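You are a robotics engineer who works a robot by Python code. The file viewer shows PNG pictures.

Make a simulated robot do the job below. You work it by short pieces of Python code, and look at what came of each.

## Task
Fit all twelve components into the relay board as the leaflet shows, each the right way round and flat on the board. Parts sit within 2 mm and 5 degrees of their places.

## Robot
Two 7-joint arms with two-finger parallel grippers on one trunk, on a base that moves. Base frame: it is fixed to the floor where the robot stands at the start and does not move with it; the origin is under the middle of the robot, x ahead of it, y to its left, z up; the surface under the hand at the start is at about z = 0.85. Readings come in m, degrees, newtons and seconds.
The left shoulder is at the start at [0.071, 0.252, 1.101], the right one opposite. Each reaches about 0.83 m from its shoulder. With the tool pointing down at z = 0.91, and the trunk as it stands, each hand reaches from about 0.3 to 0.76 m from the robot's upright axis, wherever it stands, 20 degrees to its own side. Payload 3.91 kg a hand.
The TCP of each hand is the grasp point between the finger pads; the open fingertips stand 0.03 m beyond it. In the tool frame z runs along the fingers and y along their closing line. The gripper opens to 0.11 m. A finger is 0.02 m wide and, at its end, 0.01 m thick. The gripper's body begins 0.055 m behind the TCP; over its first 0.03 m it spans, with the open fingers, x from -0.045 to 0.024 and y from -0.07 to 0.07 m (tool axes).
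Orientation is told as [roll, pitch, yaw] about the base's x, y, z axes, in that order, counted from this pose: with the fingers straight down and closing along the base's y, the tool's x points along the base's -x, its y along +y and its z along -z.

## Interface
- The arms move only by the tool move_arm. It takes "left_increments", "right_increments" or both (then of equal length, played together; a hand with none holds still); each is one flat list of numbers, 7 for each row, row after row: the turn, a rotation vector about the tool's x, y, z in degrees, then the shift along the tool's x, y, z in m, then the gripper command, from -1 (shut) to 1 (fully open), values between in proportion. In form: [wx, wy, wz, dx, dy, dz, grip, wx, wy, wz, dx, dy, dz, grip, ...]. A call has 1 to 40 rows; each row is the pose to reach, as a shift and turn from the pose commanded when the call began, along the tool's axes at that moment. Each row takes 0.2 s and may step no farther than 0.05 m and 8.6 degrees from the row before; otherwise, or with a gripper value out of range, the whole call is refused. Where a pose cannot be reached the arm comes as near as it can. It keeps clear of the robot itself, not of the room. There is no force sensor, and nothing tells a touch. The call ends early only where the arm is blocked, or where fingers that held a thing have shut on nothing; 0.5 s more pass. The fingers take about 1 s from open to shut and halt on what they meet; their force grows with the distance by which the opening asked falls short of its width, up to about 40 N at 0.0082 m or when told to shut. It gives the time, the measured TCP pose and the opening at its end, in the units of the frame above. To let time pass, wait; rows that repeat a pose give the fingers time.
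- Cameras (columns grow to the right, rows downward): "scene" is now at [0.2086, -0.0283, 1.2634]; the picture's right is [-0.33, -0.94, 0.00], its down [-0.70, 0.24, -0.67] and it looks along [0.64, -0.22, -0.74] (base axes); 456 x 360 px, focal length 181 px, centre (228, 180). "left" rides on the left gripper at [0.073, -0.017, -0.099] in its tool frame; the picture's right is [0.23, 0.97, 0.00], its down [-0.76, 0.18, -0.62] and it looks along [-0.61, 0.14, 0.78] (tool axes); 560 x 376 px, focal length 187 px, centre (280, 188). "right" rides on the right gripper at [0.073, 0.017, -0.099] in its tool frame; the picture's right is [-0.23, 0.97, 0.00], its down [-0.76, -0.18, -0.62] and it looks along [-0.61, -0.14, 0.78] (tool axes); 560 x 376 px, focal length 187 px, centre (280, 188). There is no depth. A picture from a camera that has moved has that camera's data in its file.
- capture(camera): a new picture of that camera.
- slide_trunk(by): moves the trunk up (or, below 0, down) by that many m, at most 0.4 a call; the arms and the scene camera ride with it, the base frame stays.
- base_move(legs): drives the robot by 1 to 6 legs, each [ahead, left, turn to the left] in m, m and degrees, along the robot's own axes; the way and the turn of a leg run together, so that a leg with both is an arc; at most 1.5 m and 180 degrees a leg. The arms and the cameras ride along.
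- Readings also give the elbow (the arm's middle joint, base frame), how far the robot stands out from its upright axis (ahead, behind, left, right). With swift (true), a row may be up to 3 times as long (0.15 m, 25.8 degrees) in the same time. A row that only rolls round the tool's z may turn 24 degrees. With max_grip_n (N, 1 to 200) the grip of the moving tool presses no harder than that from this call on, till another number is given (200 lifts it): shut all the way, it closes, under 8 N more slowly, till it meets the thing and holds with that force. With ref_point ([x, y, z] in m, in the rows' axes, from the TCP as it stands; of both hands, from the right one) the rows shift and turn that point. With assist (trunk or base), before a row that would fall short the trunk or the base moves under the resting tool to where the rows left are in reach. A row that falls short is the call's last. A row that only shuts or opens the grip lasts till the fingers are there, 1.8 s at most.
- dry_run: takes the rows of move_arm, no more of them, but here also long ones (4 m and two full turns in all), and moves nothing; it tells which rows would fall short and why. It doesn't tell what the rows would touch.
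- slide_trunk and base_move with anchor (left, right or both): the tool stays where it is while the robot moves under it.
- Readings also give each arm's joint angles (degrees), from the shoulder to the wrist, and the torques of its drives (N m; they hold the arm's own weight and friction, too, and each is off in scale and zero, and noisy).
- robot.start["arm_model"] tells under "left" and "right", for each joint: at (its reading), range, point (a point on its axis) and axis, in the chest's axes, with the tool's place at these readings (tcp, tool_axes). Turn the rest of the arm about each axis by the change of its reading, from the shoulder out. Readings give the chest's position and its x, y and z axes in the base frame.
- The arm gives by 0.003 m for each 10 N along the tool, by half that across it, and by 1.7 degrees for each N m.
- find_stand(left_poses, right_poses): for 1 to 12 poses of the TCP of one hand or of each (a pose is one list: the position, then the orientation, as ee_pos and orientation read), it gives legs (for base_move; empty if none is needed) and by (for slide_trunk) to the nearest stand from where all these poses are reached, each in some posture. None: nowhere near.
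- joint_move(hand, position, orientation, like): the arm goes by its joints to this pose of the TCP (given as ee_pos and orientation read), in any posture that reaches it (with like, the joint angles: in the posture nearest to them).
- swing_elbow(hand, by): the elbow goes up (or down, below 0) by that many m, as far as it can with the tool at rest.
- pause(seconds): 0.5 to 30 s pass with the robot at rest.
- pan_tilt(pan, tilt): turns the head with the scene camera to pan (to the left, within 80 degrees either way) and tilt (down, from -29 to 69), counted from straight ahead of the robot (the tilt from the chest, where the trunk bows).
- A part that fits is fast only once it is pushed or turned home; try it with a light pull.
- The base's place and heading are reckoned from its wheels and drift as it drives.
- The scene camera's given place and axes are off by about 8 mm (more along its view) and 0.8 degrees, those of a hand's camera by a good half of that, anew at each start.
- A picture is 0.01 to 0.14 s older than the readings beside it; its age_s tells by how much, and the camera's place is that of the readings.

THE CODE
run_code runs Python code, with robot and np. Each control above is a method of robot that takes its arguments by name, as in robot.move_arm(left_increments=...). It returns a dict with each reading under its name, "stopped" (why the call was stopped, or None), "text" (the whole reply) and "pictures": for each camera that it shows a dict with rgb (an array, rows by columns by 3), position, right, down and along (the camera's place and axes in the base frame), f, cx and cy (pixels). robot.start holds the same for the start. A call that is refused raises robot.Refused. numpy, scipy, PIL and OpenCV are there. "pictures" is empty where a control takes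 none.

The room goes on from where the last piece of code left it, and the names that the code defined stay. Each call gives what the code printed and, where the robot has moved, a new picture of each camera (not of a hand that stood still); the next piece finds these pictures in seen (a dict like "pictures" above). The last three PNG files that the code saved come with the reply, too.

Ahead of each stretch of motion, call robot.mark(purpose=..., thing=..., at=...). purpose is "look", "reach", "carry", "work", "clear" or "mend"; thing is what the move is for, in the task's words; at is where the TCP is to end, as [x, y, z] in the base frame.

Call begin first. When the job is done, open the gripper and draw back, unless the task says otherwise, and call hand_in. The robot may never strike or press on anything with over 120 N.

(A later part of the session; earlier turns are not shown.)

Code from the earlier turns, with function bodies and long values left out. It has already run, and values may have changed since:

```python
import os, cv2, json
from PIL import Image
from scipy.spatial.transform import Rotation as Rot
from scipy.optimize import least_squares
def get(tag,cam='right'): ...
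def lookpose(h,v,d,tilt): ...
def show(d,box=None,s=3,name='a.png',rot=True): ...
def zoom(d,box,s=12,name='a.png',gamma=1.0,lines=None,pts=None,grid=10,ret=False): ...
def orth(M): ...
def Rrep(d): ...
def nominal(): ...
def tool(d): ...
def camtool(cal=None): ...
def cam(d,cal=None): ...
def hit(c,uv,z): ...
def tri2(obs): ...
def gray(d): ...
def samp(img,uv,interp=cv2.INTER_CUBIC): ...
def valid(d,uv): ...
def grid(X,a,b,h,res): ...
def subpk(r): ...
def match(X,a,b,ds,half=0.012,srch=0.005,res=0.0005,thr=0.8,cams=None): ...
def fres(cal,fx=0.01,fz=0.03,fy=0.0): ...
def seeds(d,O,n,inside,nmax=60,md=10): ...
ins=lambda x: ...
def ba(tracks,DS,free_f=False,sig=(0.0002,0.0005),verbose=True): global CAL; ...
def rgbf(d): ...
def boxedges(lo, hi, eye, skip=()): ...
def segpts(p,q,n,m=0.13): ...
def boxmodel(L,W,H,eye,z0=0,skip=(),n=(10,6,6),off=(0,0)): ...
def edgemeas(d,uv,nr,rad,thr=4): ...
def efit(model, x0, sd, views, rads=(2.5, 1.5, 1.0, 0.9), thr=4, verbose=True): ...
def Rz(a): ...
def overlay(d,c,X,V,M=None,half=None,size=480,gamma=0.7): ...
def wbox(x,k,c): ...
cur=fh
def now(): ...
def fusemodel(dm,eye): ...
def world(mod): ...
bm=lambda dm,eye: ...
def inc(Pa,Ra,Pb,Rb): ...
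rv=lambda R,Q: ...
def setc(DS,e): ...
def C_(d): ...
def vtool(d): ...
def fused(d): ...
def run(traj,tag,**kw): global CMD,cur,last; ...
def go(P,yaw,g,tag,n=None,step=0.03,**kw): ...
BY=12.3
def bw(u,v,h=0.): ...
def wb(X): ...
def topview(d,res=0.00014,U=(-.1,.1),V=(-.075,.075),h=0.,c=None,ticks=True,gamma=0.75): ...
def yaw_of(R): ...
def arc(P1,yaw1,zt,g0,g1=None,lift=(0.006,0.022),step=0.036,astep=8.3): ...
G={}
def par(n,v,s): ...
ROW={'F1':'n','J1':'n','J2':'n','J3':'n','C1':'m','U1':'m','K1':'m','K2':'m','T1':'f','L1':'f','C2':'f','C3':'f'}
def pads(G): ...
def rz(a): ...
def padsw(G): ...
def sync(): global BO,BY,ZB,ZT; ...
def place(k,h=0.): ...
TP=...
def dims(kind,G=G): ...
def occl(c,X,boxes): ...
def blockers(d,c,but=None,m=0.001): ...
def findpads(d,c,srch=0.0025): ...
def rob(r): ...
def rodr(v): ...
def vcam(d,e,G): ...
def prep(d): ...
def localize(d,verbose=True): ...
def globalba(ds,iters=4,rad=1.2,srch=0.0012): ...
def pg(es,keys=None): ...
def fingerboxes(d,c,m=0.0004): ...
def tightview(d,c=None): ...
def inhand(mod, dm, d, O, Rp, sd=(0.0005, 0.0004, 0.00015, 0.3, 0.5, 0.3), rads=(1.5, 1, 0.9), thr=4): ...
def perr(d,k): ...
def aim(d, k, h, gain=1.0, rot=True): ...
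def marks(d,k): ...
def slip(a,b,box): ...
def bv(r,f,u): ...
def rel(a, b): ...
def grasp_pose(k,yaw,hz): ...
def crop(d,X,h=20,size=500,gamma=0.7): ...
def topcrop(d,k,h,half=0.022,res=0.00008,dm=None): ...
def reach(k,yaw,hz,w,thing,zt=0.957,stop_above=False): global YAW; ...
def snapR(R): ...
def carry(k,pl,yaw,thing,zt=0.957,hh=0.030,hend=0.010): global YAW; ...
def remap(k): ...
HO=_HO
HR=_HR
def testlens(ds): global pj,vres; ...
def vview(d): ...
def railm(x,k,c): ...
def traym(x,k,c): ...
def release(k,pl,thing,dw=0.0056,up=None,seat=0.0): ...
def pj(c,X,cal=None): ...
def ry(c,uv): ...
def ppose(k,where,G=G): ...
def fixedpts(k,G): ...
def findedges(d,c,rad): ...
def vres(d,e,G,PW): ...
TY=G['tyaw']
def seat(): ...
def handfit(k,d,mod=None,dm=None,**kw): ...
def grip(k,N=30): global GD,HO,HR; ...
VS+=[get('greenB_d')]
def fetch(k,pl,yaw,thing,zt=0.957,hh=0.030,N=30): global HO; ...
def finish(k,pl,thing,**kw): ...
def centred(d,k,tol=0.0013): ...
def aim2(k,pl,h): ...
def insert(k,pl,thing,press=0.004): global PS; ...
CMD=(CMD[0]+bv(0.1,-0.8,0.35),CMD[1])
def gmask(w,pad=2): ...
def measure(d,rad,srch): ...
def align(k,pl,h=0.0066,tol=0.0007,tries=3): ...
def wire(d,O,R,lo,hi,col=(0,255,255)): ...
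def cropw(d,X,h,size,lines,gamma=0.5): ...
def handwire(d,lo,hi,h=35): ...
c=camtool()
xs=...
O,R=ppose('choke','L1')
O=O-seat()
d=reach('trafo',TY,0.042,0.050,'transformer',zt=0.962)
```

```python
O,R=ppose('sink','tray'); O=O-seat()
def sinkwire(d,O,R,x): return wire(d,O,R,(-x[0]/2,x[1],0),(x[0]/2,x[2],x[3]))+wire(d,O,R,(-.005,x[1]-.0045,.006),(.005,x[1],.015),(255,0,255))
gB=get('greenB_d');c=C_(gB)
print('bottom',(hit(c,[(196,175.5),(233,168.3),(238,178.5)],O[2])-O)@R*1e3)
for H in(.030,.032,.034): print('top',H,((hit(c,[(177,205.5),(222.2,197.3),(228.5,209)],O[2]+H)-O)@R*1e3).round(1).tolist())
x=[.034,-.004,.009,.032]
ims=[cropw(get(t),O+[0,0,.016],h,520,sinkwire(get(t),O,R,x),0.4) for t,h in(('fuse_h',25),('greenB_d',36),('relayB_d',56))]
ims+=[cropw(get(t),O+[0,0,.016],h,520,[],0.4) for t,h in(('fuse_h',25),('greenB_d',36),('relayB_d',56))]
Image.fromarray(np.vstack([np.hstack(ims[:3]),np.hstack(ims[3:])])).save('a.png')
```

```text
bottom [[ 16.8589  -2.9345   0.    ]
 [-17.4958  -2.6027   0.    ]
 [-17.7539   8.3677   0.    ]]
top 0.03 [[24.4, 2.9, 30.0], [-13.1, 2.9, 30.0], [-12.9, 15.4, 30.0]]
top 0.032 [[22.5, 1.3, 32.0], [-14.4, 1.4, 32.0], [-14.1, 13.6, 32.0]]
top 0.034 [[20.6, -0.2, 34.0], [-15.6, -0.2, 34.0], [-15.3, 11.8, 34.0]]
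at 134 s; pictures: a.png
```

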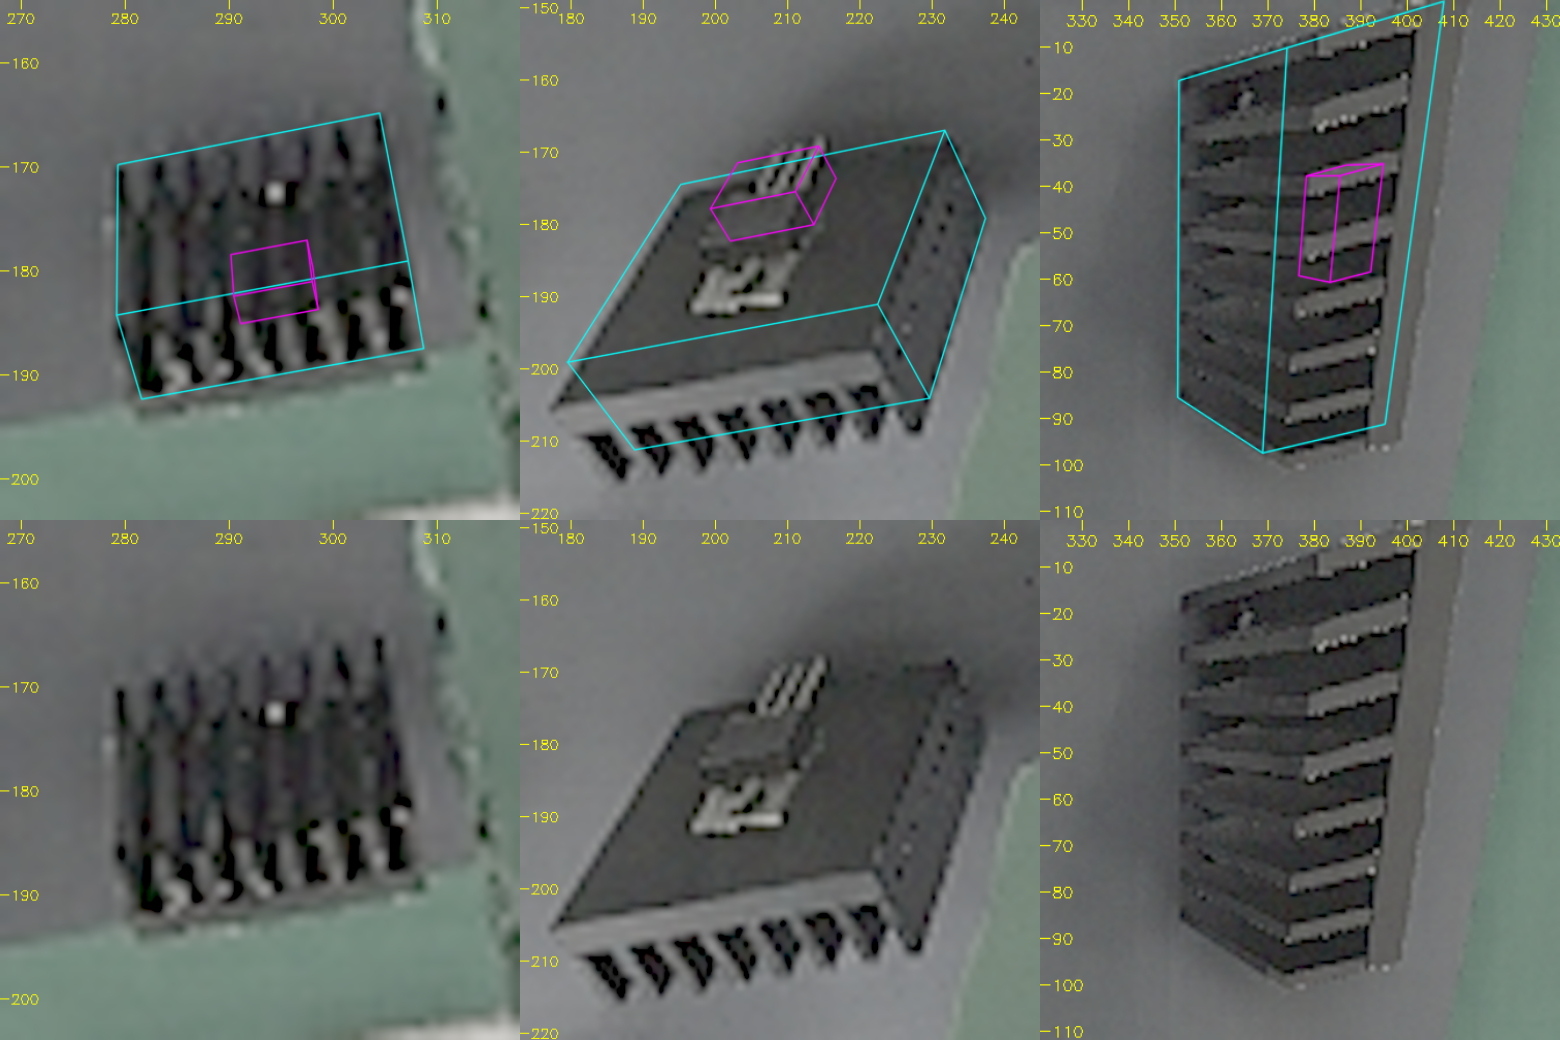

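```python
def sinkmod(dm,eye):
    L,y0,y1,H=dm
    return boxmodel(L,y1-y0,H,eye,off=(0,(y0+y1)/2),skip=[(0,1,0),(0,1,1)])
vs=[(get(t),C_(get(t))) for t in('fuse_h','greenB_d','relayB_d','stand')]
x,e,M=efit(world(sinkmod),[O[0],O[1],TY+90,O[2],.035,-.003,.009,.038],[.0001,.0001,.2,.0001,.001,.001,.001,.001],vs,rads=(2,1.5,1,1),thr=3);print(x*1e3,e*1e3);XS=x[4:]
ims=[overlay(*vs[k],*world(sinkmod)(x,k,vs[k][1])[::2],M[k],size=500,gamma=.4) for k in(1,2)]
c=C_(gB)
for uv in((197.5,192.6),(209.3,191.3)):
    v=ry(c,uv); t=((O-c[0])@R[:,1]+XS[1])/(v@R[:,1]); print('tab top',(c[0]+t*v-O)@R*1e3)
par('Hsink',XS[3]-.0005,.001)
def grasp_pose(k,yaw,hz):
    O,R=ppose(k,'tray'); return O+[0,0,hz]+(R[:,1]*(XS[1]+XS[2])/2 if k=='sink' else 0)
Image.fromarray(np.hstack(ims)).save('a.png')
```

```text
n [31, 53, 32, 46] rms 0.24
[   593.2995   -101.4208 102531.2174    861.9628     34.8293     -2.8989      8.6856     37.9167] [  0.0969   0.0371 143.7506   0.0888   0.0644   0.1065   0.1446   0.1087]
tab top [ 5.306  -2.8989 26.336 ]
tab top [-4.7757 -2.8989 27.5416]
at 134 s; pictures: a.png
```

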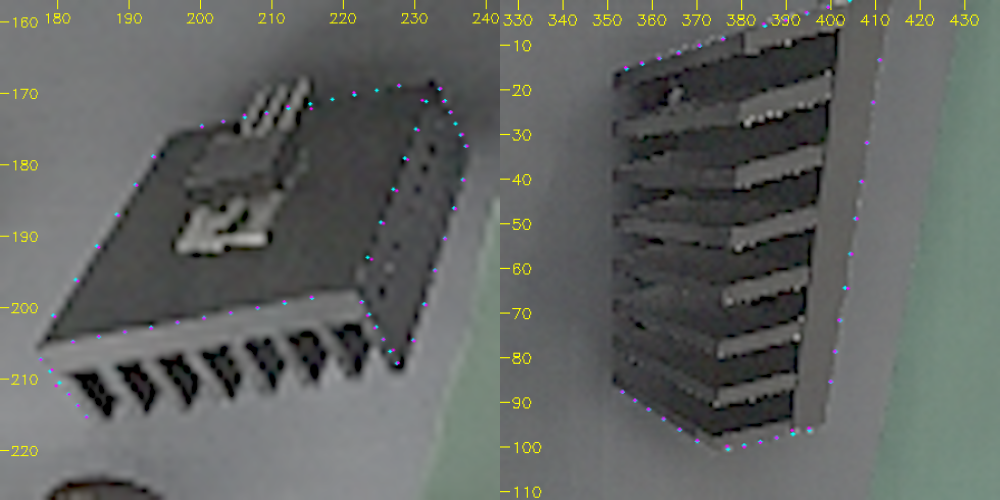

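```python
XS=np.array([.035,-.003,.009,.038])
d=reach('sink',TY-90,0.0581,0.028,'regulator with heat sink',zt=0.962)
O,R=ppose('sink','tray'); O=O-seat(); ims=[cropw(d,O+[0,0,.02],35,700,sinkwire(d,O,R,XS)[:9],0.4)]
Pt,Rt=vtool(d); o=Rt.T@(grasp_pose('sink',0,0)-Pt); print(o*1e3)
if abs(o[1])<0.0012 and abs(o[0])<0.002 and o[2]>0.0568:
    g=grip('sink',35); ims.append(cropw(g,O+[0,0,.02],35,700,sinkwire(g,O,R,XS)[:9],0.4))
Image.fromarray(np.hstack(ims)).save('a.png')
```

```text
sink_d at [ 0.5899 -0.1017  0.9219] [  0.01  -0.11 -77.55] -cmd mm [-0.4  0.3  1.3] deg [-0.1  -0.04 -0.11] w 0.0288 j7 -25.3 tq [15.65, -0.68, 8.4, 0.33, 0.12, -0.19, -0.01] chest z 1.1114
loc sink_d pads 0 rms 0.00 edges 50 e [ 0.1   0.01 -0.6   0.07 -0.17  0.09]
part in tool [-0.22  3.22 58.81] tool [  0.03  -0.11 -77.54]
[-0.2274  0.2237 58.8043]
sink_g at [ 0.5899 -0.102   0.9219] [  0.01  -0.1  -77.61] -cmd mm [-0.4  0.   1.3] deg [-0.1  -0.03 -0.17] w 0.0105 j7 -25.2 tq [15.62, -0.98, 8.46, 0.25, 0.22, -0.13, -0.02] chest z 1.1114
loc sink_g pads 0 rms 0.00 edges 58 e [-0.05  0.13 -0.61  0.19 -0.12  0.34]
map: in tool [-0.12  3.42 59.29] up axis [-0.09  0.02]
at 138 s; pictures: scene, right, a.png
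```

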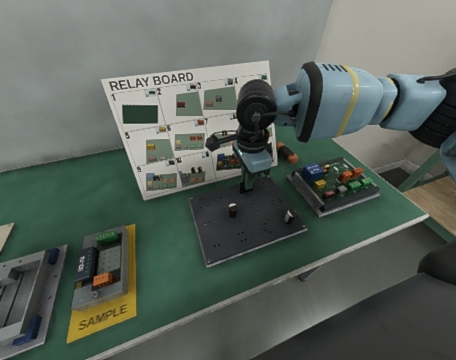

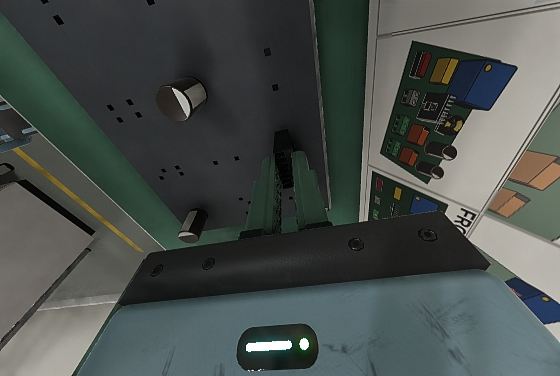

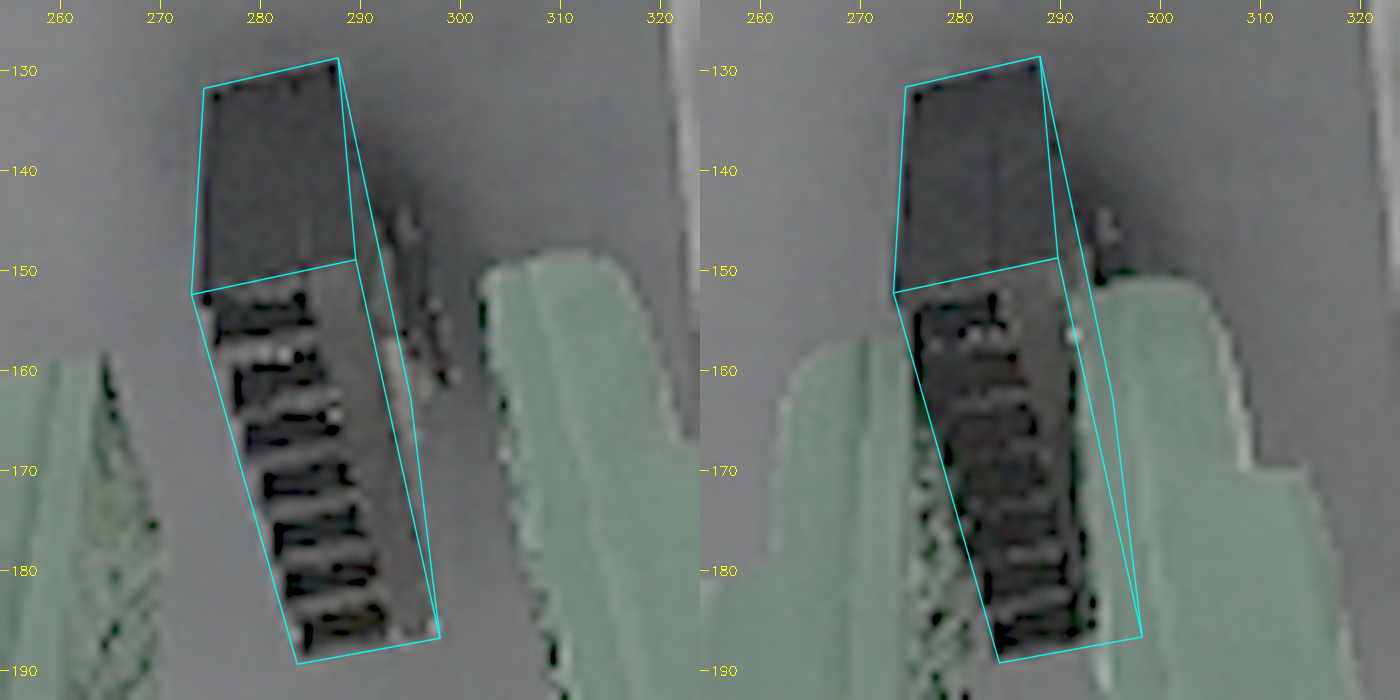

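```python
def sinkmod2(dm,eye):
    L,y0,y1,H=dm
    return boxmodel(L,y1-y0,H,eye,off=(0,(y0+y1)/2),skip=[(0,1,0),(0,1,1),(0,0,0),(0,0,1),(1,0,1),(1,1,1)],n=(10,8,12))
def sinkfit(d): return inhand(sinkmod2,[.0348,-.0029,.0087,.038],d,HO,HR,sd=(.0005,.0007,.00005,.4,.1,.1),thr=3)
f0=sinkfit(get('sink_d')); f1=sinkfit(GD); HO=HO+np.r_[(f1[0]-f0[0])[:2],0]; print(HO*1e3)
d=carry('sink','U1',BY-270,'regulator with heat sink',0.990,0.047); f2=sinkfit(d)
Image.fromarray(np.hstack([f0[2],f1[2],f2[2]])).save('a.png')
zoom(d,(240,105,330,195),10,'b.png',0.5,pts=marks(d,'U1'))
```

```text
n [41] rms 0.24
sink_d in hand mm [-0.15  3.35 59.28] +- [0.1  0.11 0.05] up axis deg [-0.09 -0.18] dturn [-0.18 -0.   -0.03]
  n [26] rms 0.25
sink_g in hand mm [-0.13  3.2  59.28] +- [0.1  0.13 0.05] up axis deg [-0.08 -0.24] dturn [-0.24 -0.01  0.01]
[-0.1088  3.2712 59.2859]
sink_b at [ 0.5783 -0.3393  0.9492] [ -0.14  -0.   102.81] -cmd mm [0.3 0.2 0.2] deg [-0.06 -0.16  0.23] w 0.0105 j7 126.3 tq [10.16, -5.44, 8.47, 0.23, 0.13, -0.1, -0.04] chest z 1.1112
loc sink_b pads 4 rms 0.05 edges 211 e [ 0.33 -0.57 -0.19  0.04  0.43  1.02]
sink_b part - place: right 0.60  far 0.61  up 10.02 mm; turn 0.29; lean right -0.08 far -0.12 | tcp-cmd [0.49 0.49 0.02]
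  n [32] rms 0.24
sink_b in hand mm [-0.42  3.08 59.28] +- [0.12 0.12 0.05] up axis deg [-0.09 -0.07] dturn [-0.07 -0.    0.  ]
at 144 s; pictures: scene, right, a.png, b.png
```

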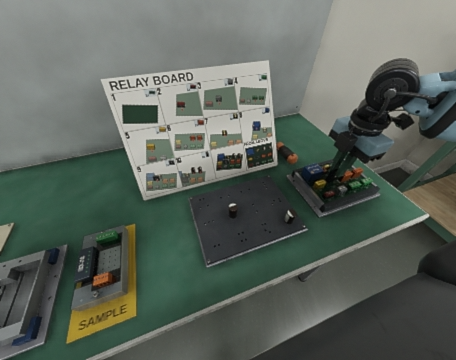

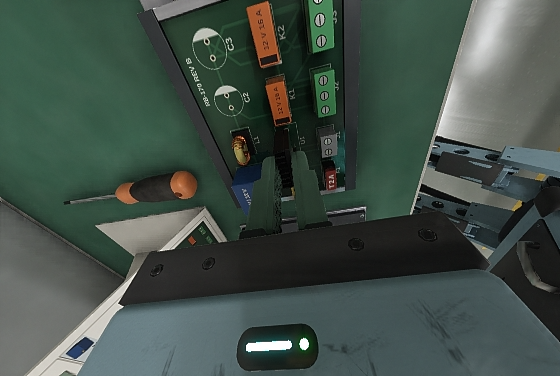

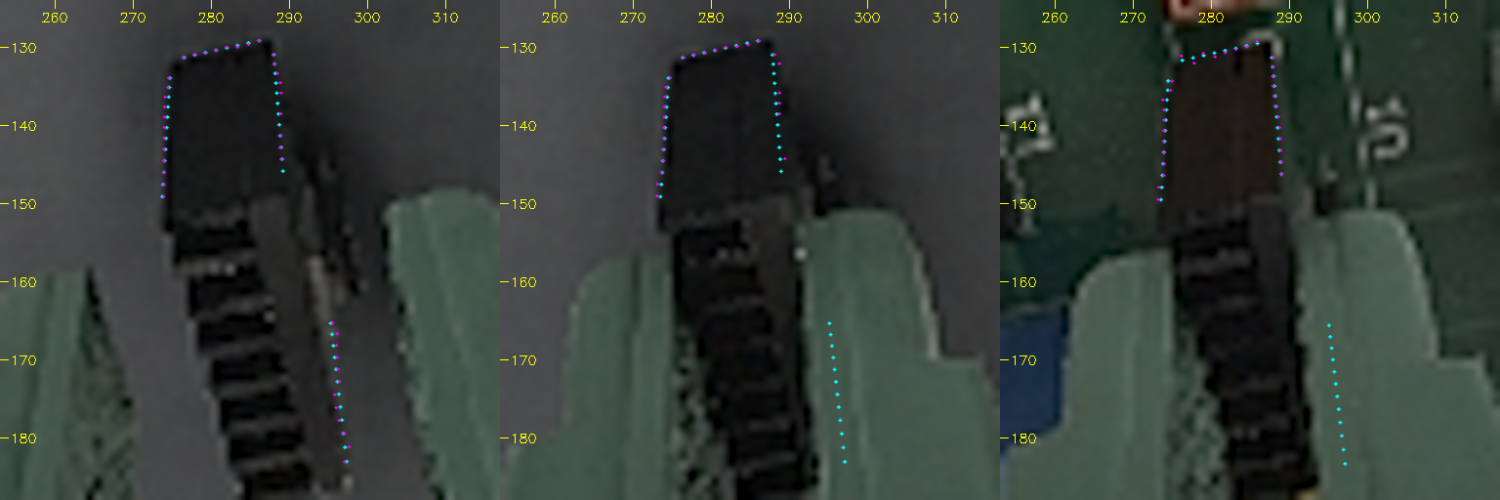

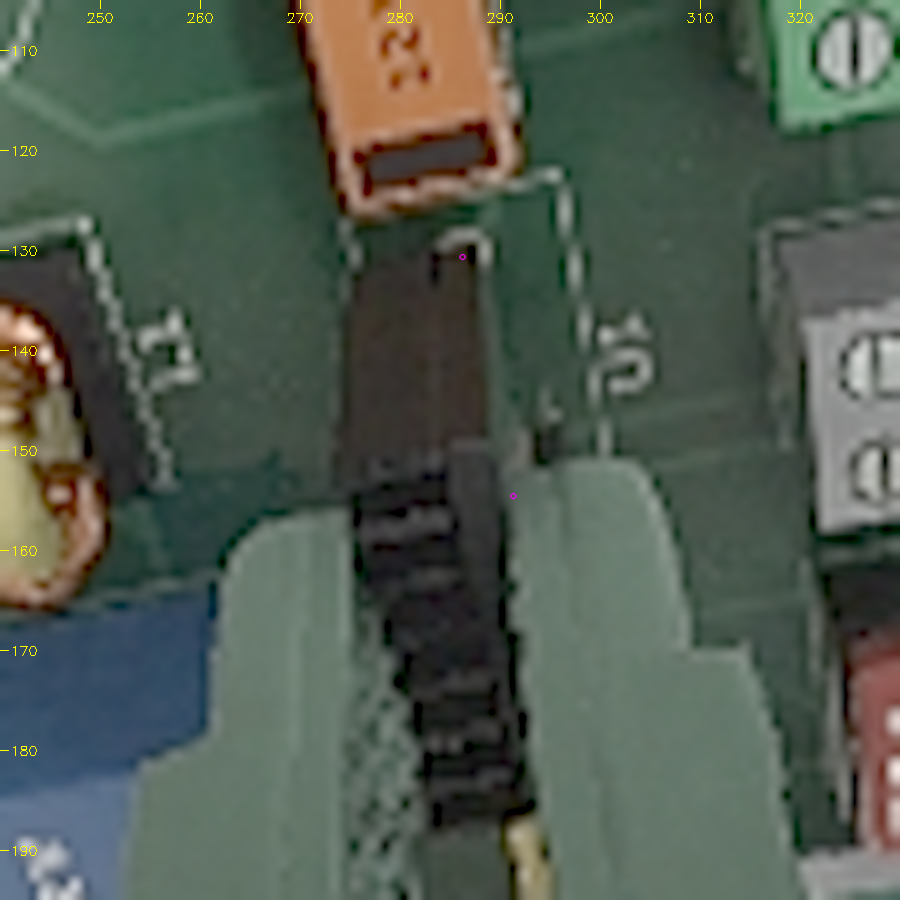

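```python
HO[:2]=[-0.0002,0.0031]
if align('sink','U1'): finish('sink','U1','regulator with heat sink')
O,R=ppose('sink','U1'); O=O-seat(); Image.fromarray(cropw(cur,O+[0,0,.02],40,720,sinkwire(cur,O,R,[.0348,-.0029,.0087,.038])[:9],0.45)).save('b.png')
```

```text
sink_a at [ 0.5774 -0.3386  0.9461] [ -0.1    0.02 102.82] -cmd mm [-0.2  0.7  0.5] deg [-0.09 -0.13  0.24] w 0.0105 j7 126.4 tq [9.71, -4.14, 8.25, 0.38, 0.05, -0.17, -0.02] chest z 1.1112
loc sink_a pads 4 rms 0.04 edges 208 e [ 0.28 -0.95  0.22 -0.07  0.23  1.21]
sink_a part - place: right 0.04  far -0.16  up 7.29 mm; turn 0.31; lean right -0.11 far -0.09 | tcp-cmd [0.28 0.01 0.72]
sink_i at [ 0.5774 -0.3393  0.9408] [ -0.21   0.01 102.7 ] -cmd mm [-0.2 -0.1  0.1] deg [-0.06 -0.23  0.12] w 0.0105 j7 126.5 tq [9.83, -4.96, 8.18, -0.06, 0.25, 0.0, -0.06] chest z 1.1112
loc sink_i pads 4 rms 0.05 edges 206 e [ 0.43 -0.19  0.22 -0.08  0.44  1.73]
sink_i part - place: right 0.03  far 0.10  up 1.98 mm; turn 0.22; lean right -0.10 far -0.19 | tcp-cmd [0.37 0.16 0.3 ]
sink_s at [ 0.5779 -0.3389  0.9393] [ -0.49   0.09 102.79] -cmd mm [0.4 0.3 4.5] deg [-0.07 -0.52  0.2 ] w 0.0105 j7 126.5 tq [6.49, -4.42, 5.95, 0.91, 0.52, -0.32, -0.07] chest z 1.1113
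loc sink_s pads 4 rms 0.05 edges 207 e [-0.42 -0.65 -0.54  0.16  0.47  1.19]
sink_s part - place: right 0.03  far 0.10  up -0.30 mm; turn 0.27; lean right -0.17 far -0.47 | tcp-cmd [ 0.31 -0.14  4.01]
True slip [-0.03  0.01]
sink_r at [ 0.5772 -0.3403  0.9585] [  0.08  -0.2  102.74] -cmd mm [-0.4 -1.2  0.1] deg [0.08 0.1  0.16] w 0.0157 j7 126.3 tq [10.24, -5.21, 8.12, -0.08, 0.12, -0.05, -0.07] chest z 1.1112
loc sink_r pads 4 rms 0.03 edges 213 e [0.47 0.56 0.01 0.01 0.28 1.96]
cost 1603.888515997873 5611
at 148 s; pictures: scene, right, b.png
```

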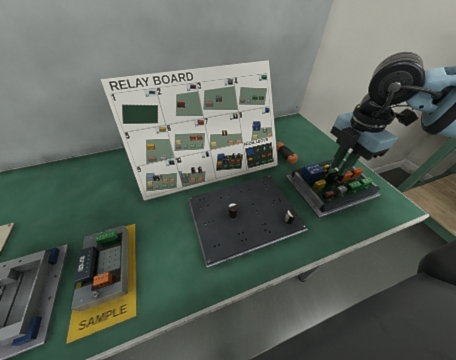

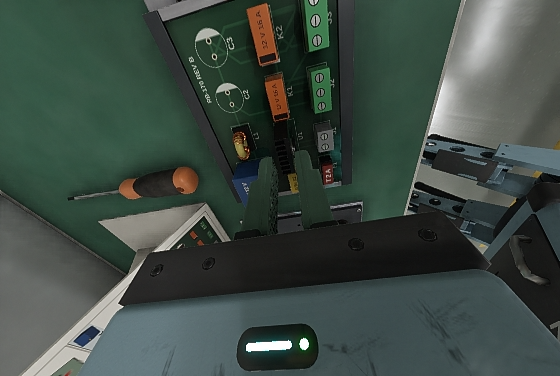

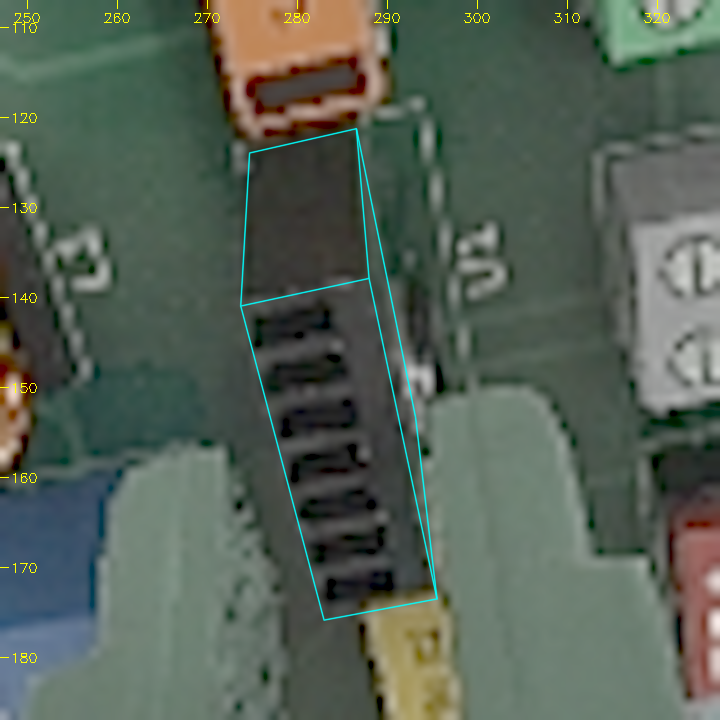

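```python
def capmod(dm,eye):
    r,H,xc=dm; a=np.arange(36)*np.pi/18; n=np.c_[np.cos(a),np.sin(a),0*a]; t=np.c_[-np.sin(a),np.cos(a),0*a]
    X=[n*r+[0,0,H],n*r+[0,0,.0003]];T=[t,t];V=[np.ones(36,bool),((eye-n*r)*n).sum(1)>0.3*np.linalg.norm(eye[:2])]
    b=np.arctan2(eye[1],eye[0]); w=np.arccos(min(1,r/np.linalg.norm(eye[:2])))
    for s in(-1,1):
        p=r*np.array([np.cos(b+s*w),np.sin(b+s*w),0]); x,tt=segpts(p,p+[0,0,H],10);X.append(x);T.append(tt);V.append(np.ones(10,bool))
    x,tt=segpts(np.array([xc,-.0085,H]),np.array([xc,.0085,H]),20,0.03);X.append(x);T.append(tt);V.append(np.ones(20,bool))
    return np.vstack(X),np.vstack(T),np.concatenate(V)
ims=[];XC=[]
for k,ts in(('capB',('fuse_h','fuse_p','fuse_g','yellow_d','sink_g')),('capA',('fuse_h','fuse_p','fuse_g','relayB_d','choke_g'))):
    O,R=ppose(k,'tray'); O=O-seat(); vs=[(get(t),C_(get(t))) for t in ts]
    x,e,M=efit(world(capmod),[O[0],O[1],TY-90+TP[k][2],O[2],.011,.035,.0045],[.0005,.0005,3,.0001,.001,.002,.001],vs,rads=(2.5,2,1.5,1,1))
    print(k,((x[:2]-O[:2])*1e3).round(2),x[2]-(TY-90+TP[k][2]),x[4:]*1e3,e[2]);XC.append(x[4:])
    ims.append(np.hstack([overlay(*vs[i],*world(capmod)(x,i,vs[i][1])[::2],M[i],size=380,gamma=.5) for i in(1,2,3,4)]))
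Image.fromarray(np.vstack(ims)).save('a.png'); XC=np.mean(XC,0)
d=reach('capB',TY-180,0.044,0.038,'electrolytic capacitor',zt=0.968)
zoom(d,(245,120,325,200),11,'b.png',0.6)
```

```text
n [89, 89, 89, 89, 84] rms 0.28
capB [-0.31 -0.06] 0.05010843345309901 [10.4314 35.0677  4.7995] 0.3130285283411363
  n [85, 84, 84, 88, 89] rms 0.28
capA [ 0.   -0.18] -0.37865937494557045 [10.2063 35.5292  4.6839] 0.2989485472005158
capB_d at [ 0.5195 -0.0543  0.9068] [   0.02    0.09 -167.48] -cmd mm [0.2 0.  0.4] deg [ 0.   -0.09 -0.04] w 0.0381 j7 80.4 tq [14.85, -0.76, 8.17, -0.07, 0.07, -0.13, -0.07] chest z 1.1098
loc capB_d pads 0 rms 0.00 edges 76 e [-0.37 -0.19 -1.14 -0.05  0.27 -0.4 ]
part in tool [ 0.12 -0.15 43.22] tool [   0.02    0.07 -167.5 ]
at 152 s; pictures: scene, right, a.png, b.png
```

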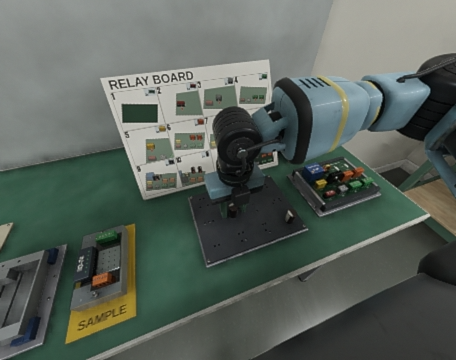

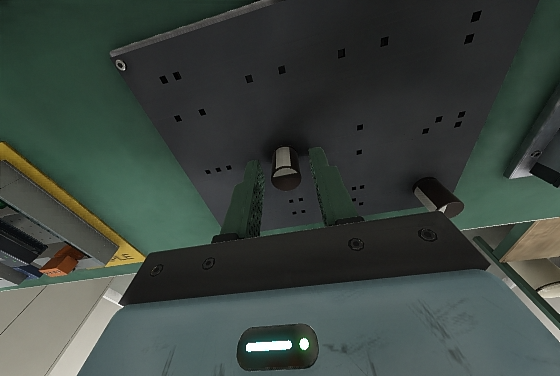

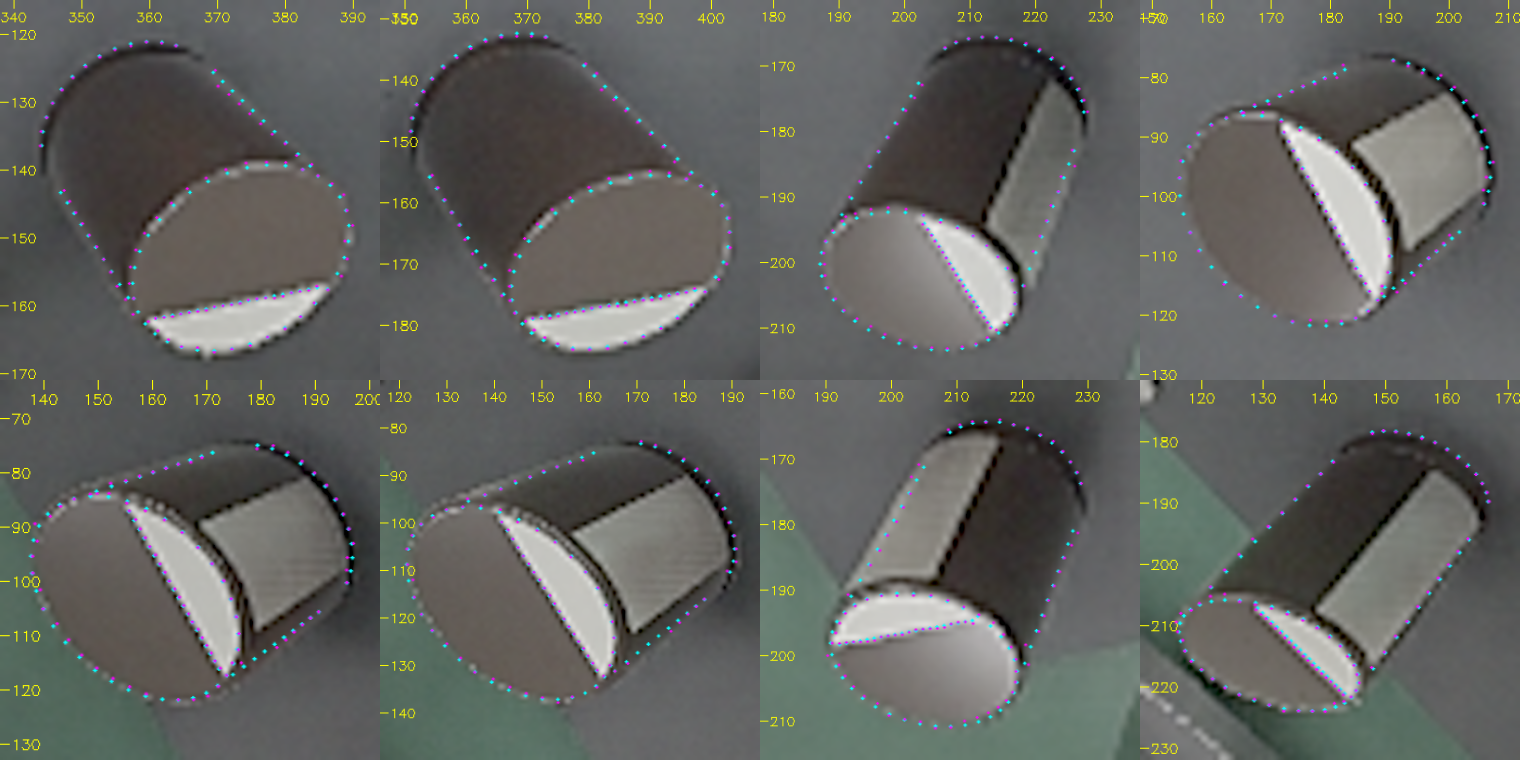

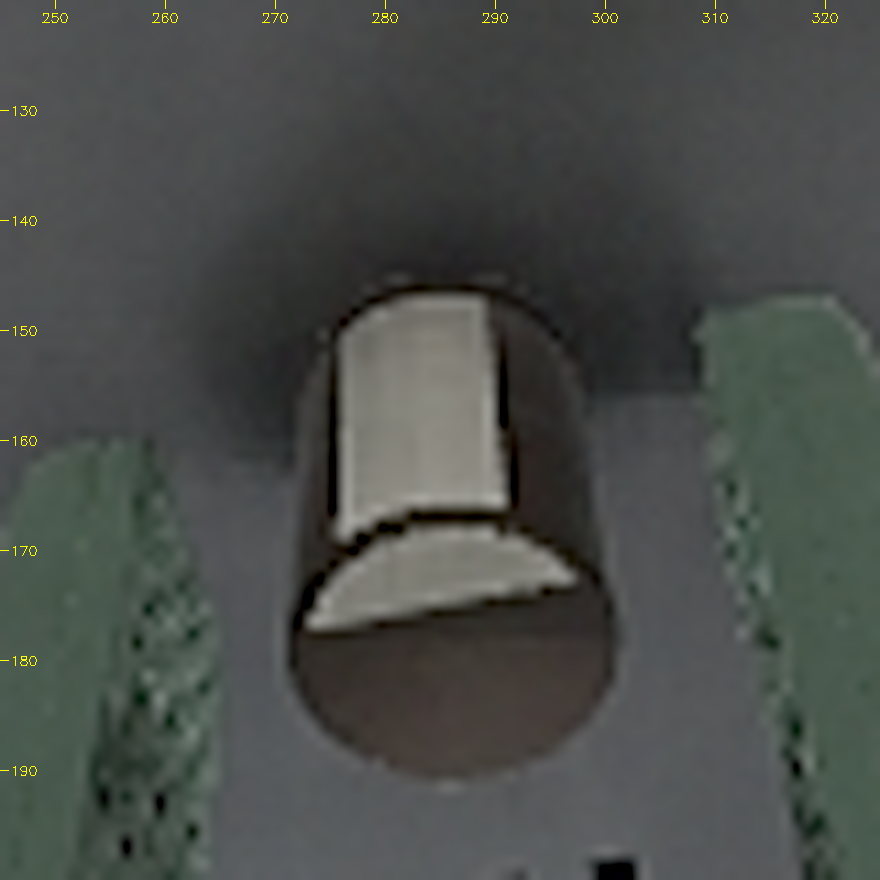

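```python
def trayholes(d):
    pp,nn=pads(G); out=[]; Rt_=rz(G['tyaw']-90)
    for k,wh in d['state'].items():
        if wh in('tray','hand'): continue
        r_,c_=TP[k][:2]; O=np.array([G['tx'],G['ty'],G['zs']])+Rt_@[(c_-1.5)*.062,(r_-1)*.062-.0001,0]; R=rz(G['tyaw']-90+TP[k][2])
        out+=[O+R@[p[0]-G['u'+wh],p[1]-G['v'+ROW[wh]],0] for p,n in zip(pp,nn) if n==wh]
    return np.array(out)
def loc_holes(d):
    prep(d); e=d['e'].copy(); R=rz(TY); res=.0002;h=14;s=9
    t=np.abs(np.arange(-h,h+1)*res); T=cv2.GaussianBlur((np.maximum(*np.meshgrid(t,t))>.0015).astype(np.float32),(0,0),2)
    ring=np.array([[np.cos(a),np.sin(a),0] for a in np.arange(8)*np.pi/4])*0.004
    for it in range(2):
        c=vcam(d,e,G); B_=blockers(d,c); XX=[];UV=[]
        for X in trayholes(d):
            if (X-c[0])@c[1][:,2]<0.04 or not valid(d,pj(c,X+ring)).all() or occl(c,X+ring,B_).any(): continue
            pk=subpk(cv2.matchTemplate(samp(gray(d),pj(c,grid(X,R[:,0],R[:,1],h+s,res))),T,cv2.TM_CCOEFF_NORMED))
            if pk and pk[1]>0.8: XX.append(X);UV.append(pj(c,X+res*(pk[0][0]*R[:,0]+pk[0][1]*R[:,1])))
        so=least_squares(lambda e:np.r_[e[:3]/.0005,e[3:]/.0007,rob((pj(vcam(d,e,G),np.array(XX))-UV).ravel()/.15)],e,x_scale=.001); e=so.x
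    print('holes',d['tag'],len(XX),'rms %.2f'%(so.fun[6:].std()*.15),'e',(e*1e3).round(2),'was',(d['e']*1e3).round(2)); d['e']=e; d['c']=vcam(d,e,G); return vtool(d)
def capmod2(dm,eye):
    X,T,V=capmod(dm,eye); r,H,xc=dm; Xs=[X];Ts=[T];Vs=[V]
    for s in(-1,1):
        n=np.array([np.cos(np.radians(30)),s*np.sin(np.radians(30)),0]); p=n*.011
        x,t=segpts(p,p+[0,0,H],10);Xs.append(x);Ts.append(t);Vs.append(np.full(10,(eye-p)@n>0.02))
    return np.vstack(Xs),np.vstack(Ts),np.concatenate(Vs)
def capfit(d): return inhand(capmod2,XC,d,HO,HR,sd=(.0005,.0005,.00005,.3,.5,4),thr=4)
def capgrip(k):
    global HO,HR
    loc_holes(cur); g=grip(k,30); Pt,Rt=loc_holes(g); O,Rp=ppose(k,'tray'); HO=Rt.T@(O-seat()-Pt); HR=Rt.T@Rp; print('HO',HO*1e3)
    return capfit(get(k+'_d')),capfit(g)
f0,f1=capgrip('capB')
Image.fromarray(np.hstack([f0[2],f1[2]])).save('a.png')
```

```text
holes capB_d 9 rms 0.07 e [-0.51 -0.2  -0.99 -0.33  0.07 -0.4 ] was [-0.37 -0.19 -1.14 -0.05  0.27 -0.4 ]
capB_g at [ 0.519  -0.054   0.9075] [   0.02    0.07 -167.5 ] -cmd mm [-0.3  0.3  1. ] deg [ 0.   -0.07 -0.06] w 0.0205 j7 80.4 tq [15.07, -0.92, 8.23, 0.08, 0.15, -0.09, -0.03] chest z 1.1098
loc capB_g pads 0 rms 0.00 edges 80 e [ 0.18 -0.41 -0.87 -0.07  0.26 -0.29]
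map: in tool [ 0.09 -0.07 44.63] up axis [0.06 0.02]
holes capB_g 9 rms 0.06 e [ 0.05 -0.46 -0.74 -0.21 -0.01 -0.24] was [ 0.18 -0.41 -0.87 -0.07  0.26 -0.29]
HO [ 0.2148 -0.0975 44.7634]
  n [107] rms 0.24
capB_d in hand mm [-0.22 -0.25 44.77] +- [0.11 0.09 0.05] up axis deg [-0.51  0.27] dturn [ 0.24  0.58 -0.9 ]
  n [95] rms 0.22
capB_g in hand mm [ 0.32 -0.07 44.78] +- [0.1  0.1  0.05] up axis deg [-0.42  0.02] dturn [-0.01  0.49 -0.38]
at 153 s; pictures: scene, right, a.png
```

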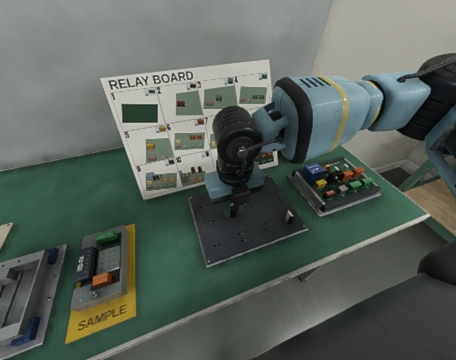

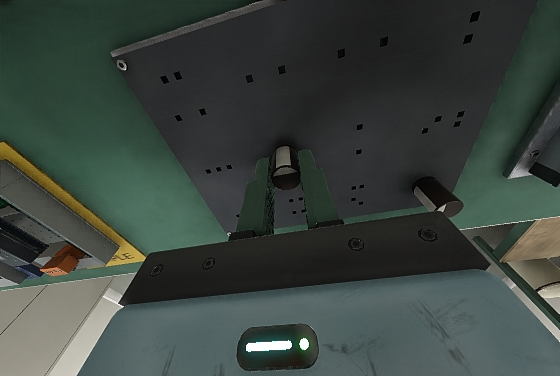

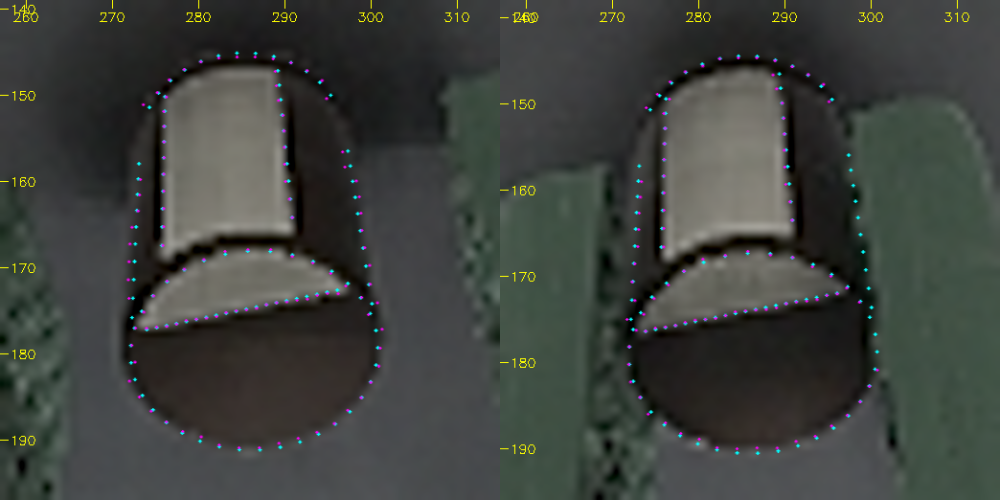

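```python
HO[1]=0.00005
def capplace(k,pl,yaw):
    global HO
    d=carry(k,pl,yaw,'electrolytic capacitor',0.982,0.046); f2=capfit(d); Image.fromarray(np.hstack([f1[2],f2[2]])).save('a.png')
    dy=np.degrees(Rot.from_matrix(f2[1]@HR.T).as_rotvec())
    if np.abs(f2[0]-f1[0]).max()>0.0004 or np.abs(dy).max()>1.5: print('CHECK'); return
    if align(k,pl) and finish(k,pl,'electrolytic capacitor'): capcheck(pl,[cur])
def capcheck(pl,ds):
    O=place(pl); vs=[tightview(d) for d in ds]
    x,e,M=efit(world(capmod2),np.r_[O[:2],BY-90,O[2],XC],[.001,.001,5,.0001,1e-5,1e-5,1e-5],vs,rads=(1.5,1,1))
    print(pl,((wb(x[[0,1,3]])-wb(O))*1e3).round(2),'turn',round(x[2]-BY+90,2))
    Image.fromarray(overlay(*vs[0],*world(capmod2)(x,0,vs[0][1])[::2],M[0],size=600,gamma=.5)).save('b.png')
capplace('capB','C2',BY-270)
```

```text
capB_b at [ 0.6252 -0.3777  0.9342] [ -0.25   0.14 102.64] -cmd mm [-1.  -0.3 -0.2] deg [-0.01 -0.29  0.15] w 0.0205 j7 115.9 tq [11.37, -4.3, 8.84, 0.4, 0.07, -0.17, -0.03] chest z 1.1108
loc capB_b pads 2 rms 0.10 edges 221 e [ 0.39 -0.24  0.15  0.06  0.49  0.6 ]
capB_b part - place: right 0.43  far -0.51  up 9.93 mm; turn 0.19; lean right -0.06 far -0.25 | tcp-cmd [ 0.38 -0.71 -0.07]
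  n [94] rms 0.26
capB_b in hand mm [ 0.49 -0.4  44.77] +- [0.11 0.1  0.05] up axis deg [-0.82  0.45] dturn [0.43 0.88 0.61]
capB_a at [ 0.6252 -0.3776  0.9313] [ -0.25   0.17 102.66] -cmd mm [-1.3 -0.5  0.1] deg [-0.03 -0.29  0.17] w 0.0205 j7 115.9 tq [11.04, -4.08, 8.58, 0.25, 0.09, -0.16, -0.02] chest z 1.1108
loc capB_a pads 2 rms 0.10 edges 217 e [ 0.51 -0.3  -0.34 -0.02  0.55  0.63]
capB_a part - place: right 0.43  far -0.42  up 6.46 mm; turn 0.20; lean right -0.09 far -0.25 | tcp-cmd [ 0.6  -0.9  -0.21]
capB_i at [ 0.6268 -0.377   0.9294] [ -0.36   0.12 102.64] -cmd mm [ 0.1 -0.4  2.6] deg [ 0.03 -0.39  0.14] w 0.0205 j7 115.9 tq [9.25, -4.92, 7.44, 0.13, 0.04, -0.3, -0.05] chest z 1.1108
loc capB_i pads 2 rms 0.10 edges 220 e [-0.15  0.15 -0.66 -0.1   0.3   0.6 ]
capB_i part - place: right -0.37  far 0.83  up 4.31 mm; turn 0.18; lean right -0.06 far -0.37 | tcp-cmd [ 0.19 -0.11  1.94]
NOT IN
False slip [-0.04 -0.  ]
at 159 s; pictures: scene, right, a.png
```

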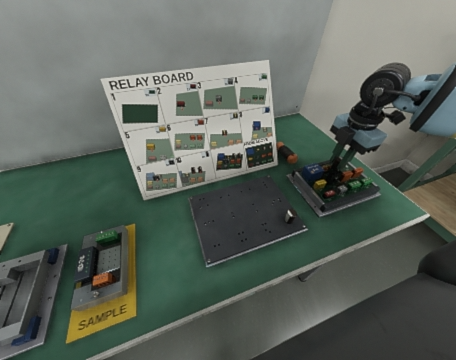

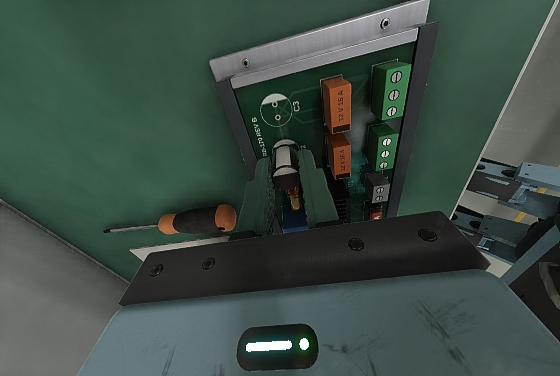

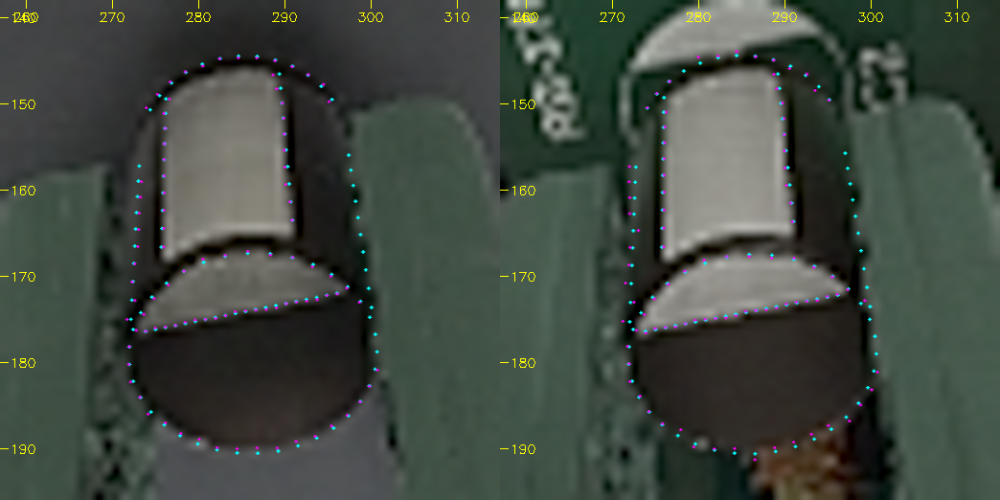

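```python
P,R=CMD
robot.mark(purpose='mend',thing='electrolytic capacitor',at=(P+bv(.25,-.65,3.6)).tolist())
d=run([(P+bv(0,0,2.9),R,-1),(P+bv(.25,-.65,3.6),R,-1)],'capB_m'); d['hz']=HO[2]; localize(d); perr(d,'C2'); print(slip(get('capB_b'),d,(274,144,298,180)))
zoom(d,(255,130,315,195),12,'a.png',0.6)
```

```text
capB_m at [ 0.6256 -0.3769  0.9309] [ -0.25   0.12 102.67] -cmd mm [-0.6  0.1  0.5] deg [ 0.01 -0.28  0.18] w 0.0205 j7 115.9 tq [11.68, -4.39, 8.86, 0.22, 0.2, 0.0, -0.06] chest z 1.1108
loc capB_m pads 2 rms 0.07 edges 218 e [-0.03 -0.84 -0.8  -0.17  0.54  0.57]
capB_m part - place: right 0.26  far -0.60  up 5.64 mm; turn 0.21; lean right -0.05 far -0.25 | tcp-cmd [ 0.57 -0.79 -0.33]
[0.01 0.08]
at 160 s; pictures: scene, a.png
```

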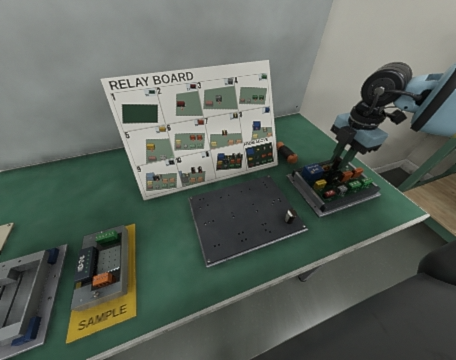

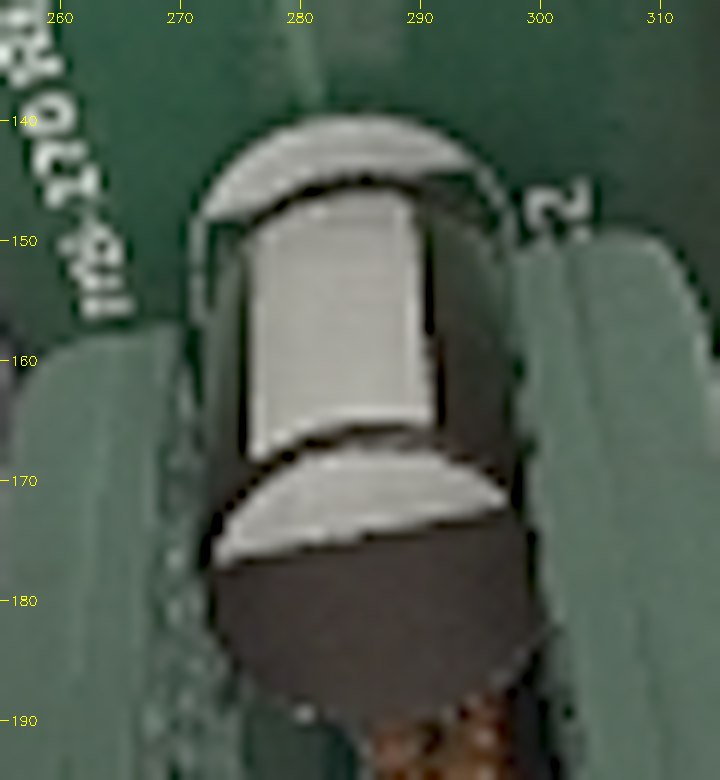

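```python
_aim2=aim2
Pm=CMD[0]+bv(0,.13,-5.7)
aim2=lambda k,pl,h:(Pm+[0,0,h],CMD[1])
ok=finish('capB','C2','electrolytic capacitor'); aim2=_aim2
if ok: capcheck('C2',[cur])
```

```text
capB_i at [ 0.6258 -0.3774  0.9278] [ -0.26   0.14 102.65] -cmd mm [-0.5 -0.4  0.8] deg [-0.01 -0.29  0.16] w 0.0205 j7 115.9 tq [10.89, -4.78, 8.36, 0.25, 0.11, -0.18, -0.06] chest z 1.1108
loc capB_i pads 2 rms 0.11 edges 216 e [ 0.14 -0.26 -0.46 -0.01  0.41  0.67]
capB_i part - place: right 0.25  far -0.20  up 2.86 mm; turn 0.20; lean right -0.06 far -0.26 | tcp-cmd [ 0.55 -0.54  0.39]
capB_s at [ 0.6263 -0.3773  0.9249] [ -0.14   0.1  102.61] -cmd mm [ 0.  -0.3  4.8] deg [ 0.   -0.17  0.12] w 0.0205 j7 115.8 tq [7.64, -5.02, 6.32, 0.51, 0.29, -0.35, -0.06] chest z 1.1099
loc capB_s pads 2 rms 0.13 edges 209 e [-0.16 -0.09 -0.58 -0.04  0.63  1.14]
capB_s part - place: right 0.01  far -0.01  up -0.13 mm; turn 0.19; lean right -0.03 far -0.13 | tcp-cmd [ 0.34 -0.24  4.26]
True slip [-0.07  0.01]
capB_r at [ 0.6257 -0.377   0.9567] [ -0.22   0.1  102.57] -cmd mm [-0.6  0.   0.8] deg [ 0.02 -0.25  0.08] w 0.0256 j7 115.8 tq [11.31, -5.76, 8.62, -0.38, 0.22, -0.02, -0.06] chest z 1.1111
loc capB_r pads 2 rms 0.13 edges 235 e [ 0.03 -0.46 -0.52  0.08  0.51  1.28]
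cost 1692.7094686315365 5849
  n [108] rms 0.28
C2 [-0.2  -0.04  0.  ] turn 1.02
at 162 s; pictures: scene, right, b.png
```

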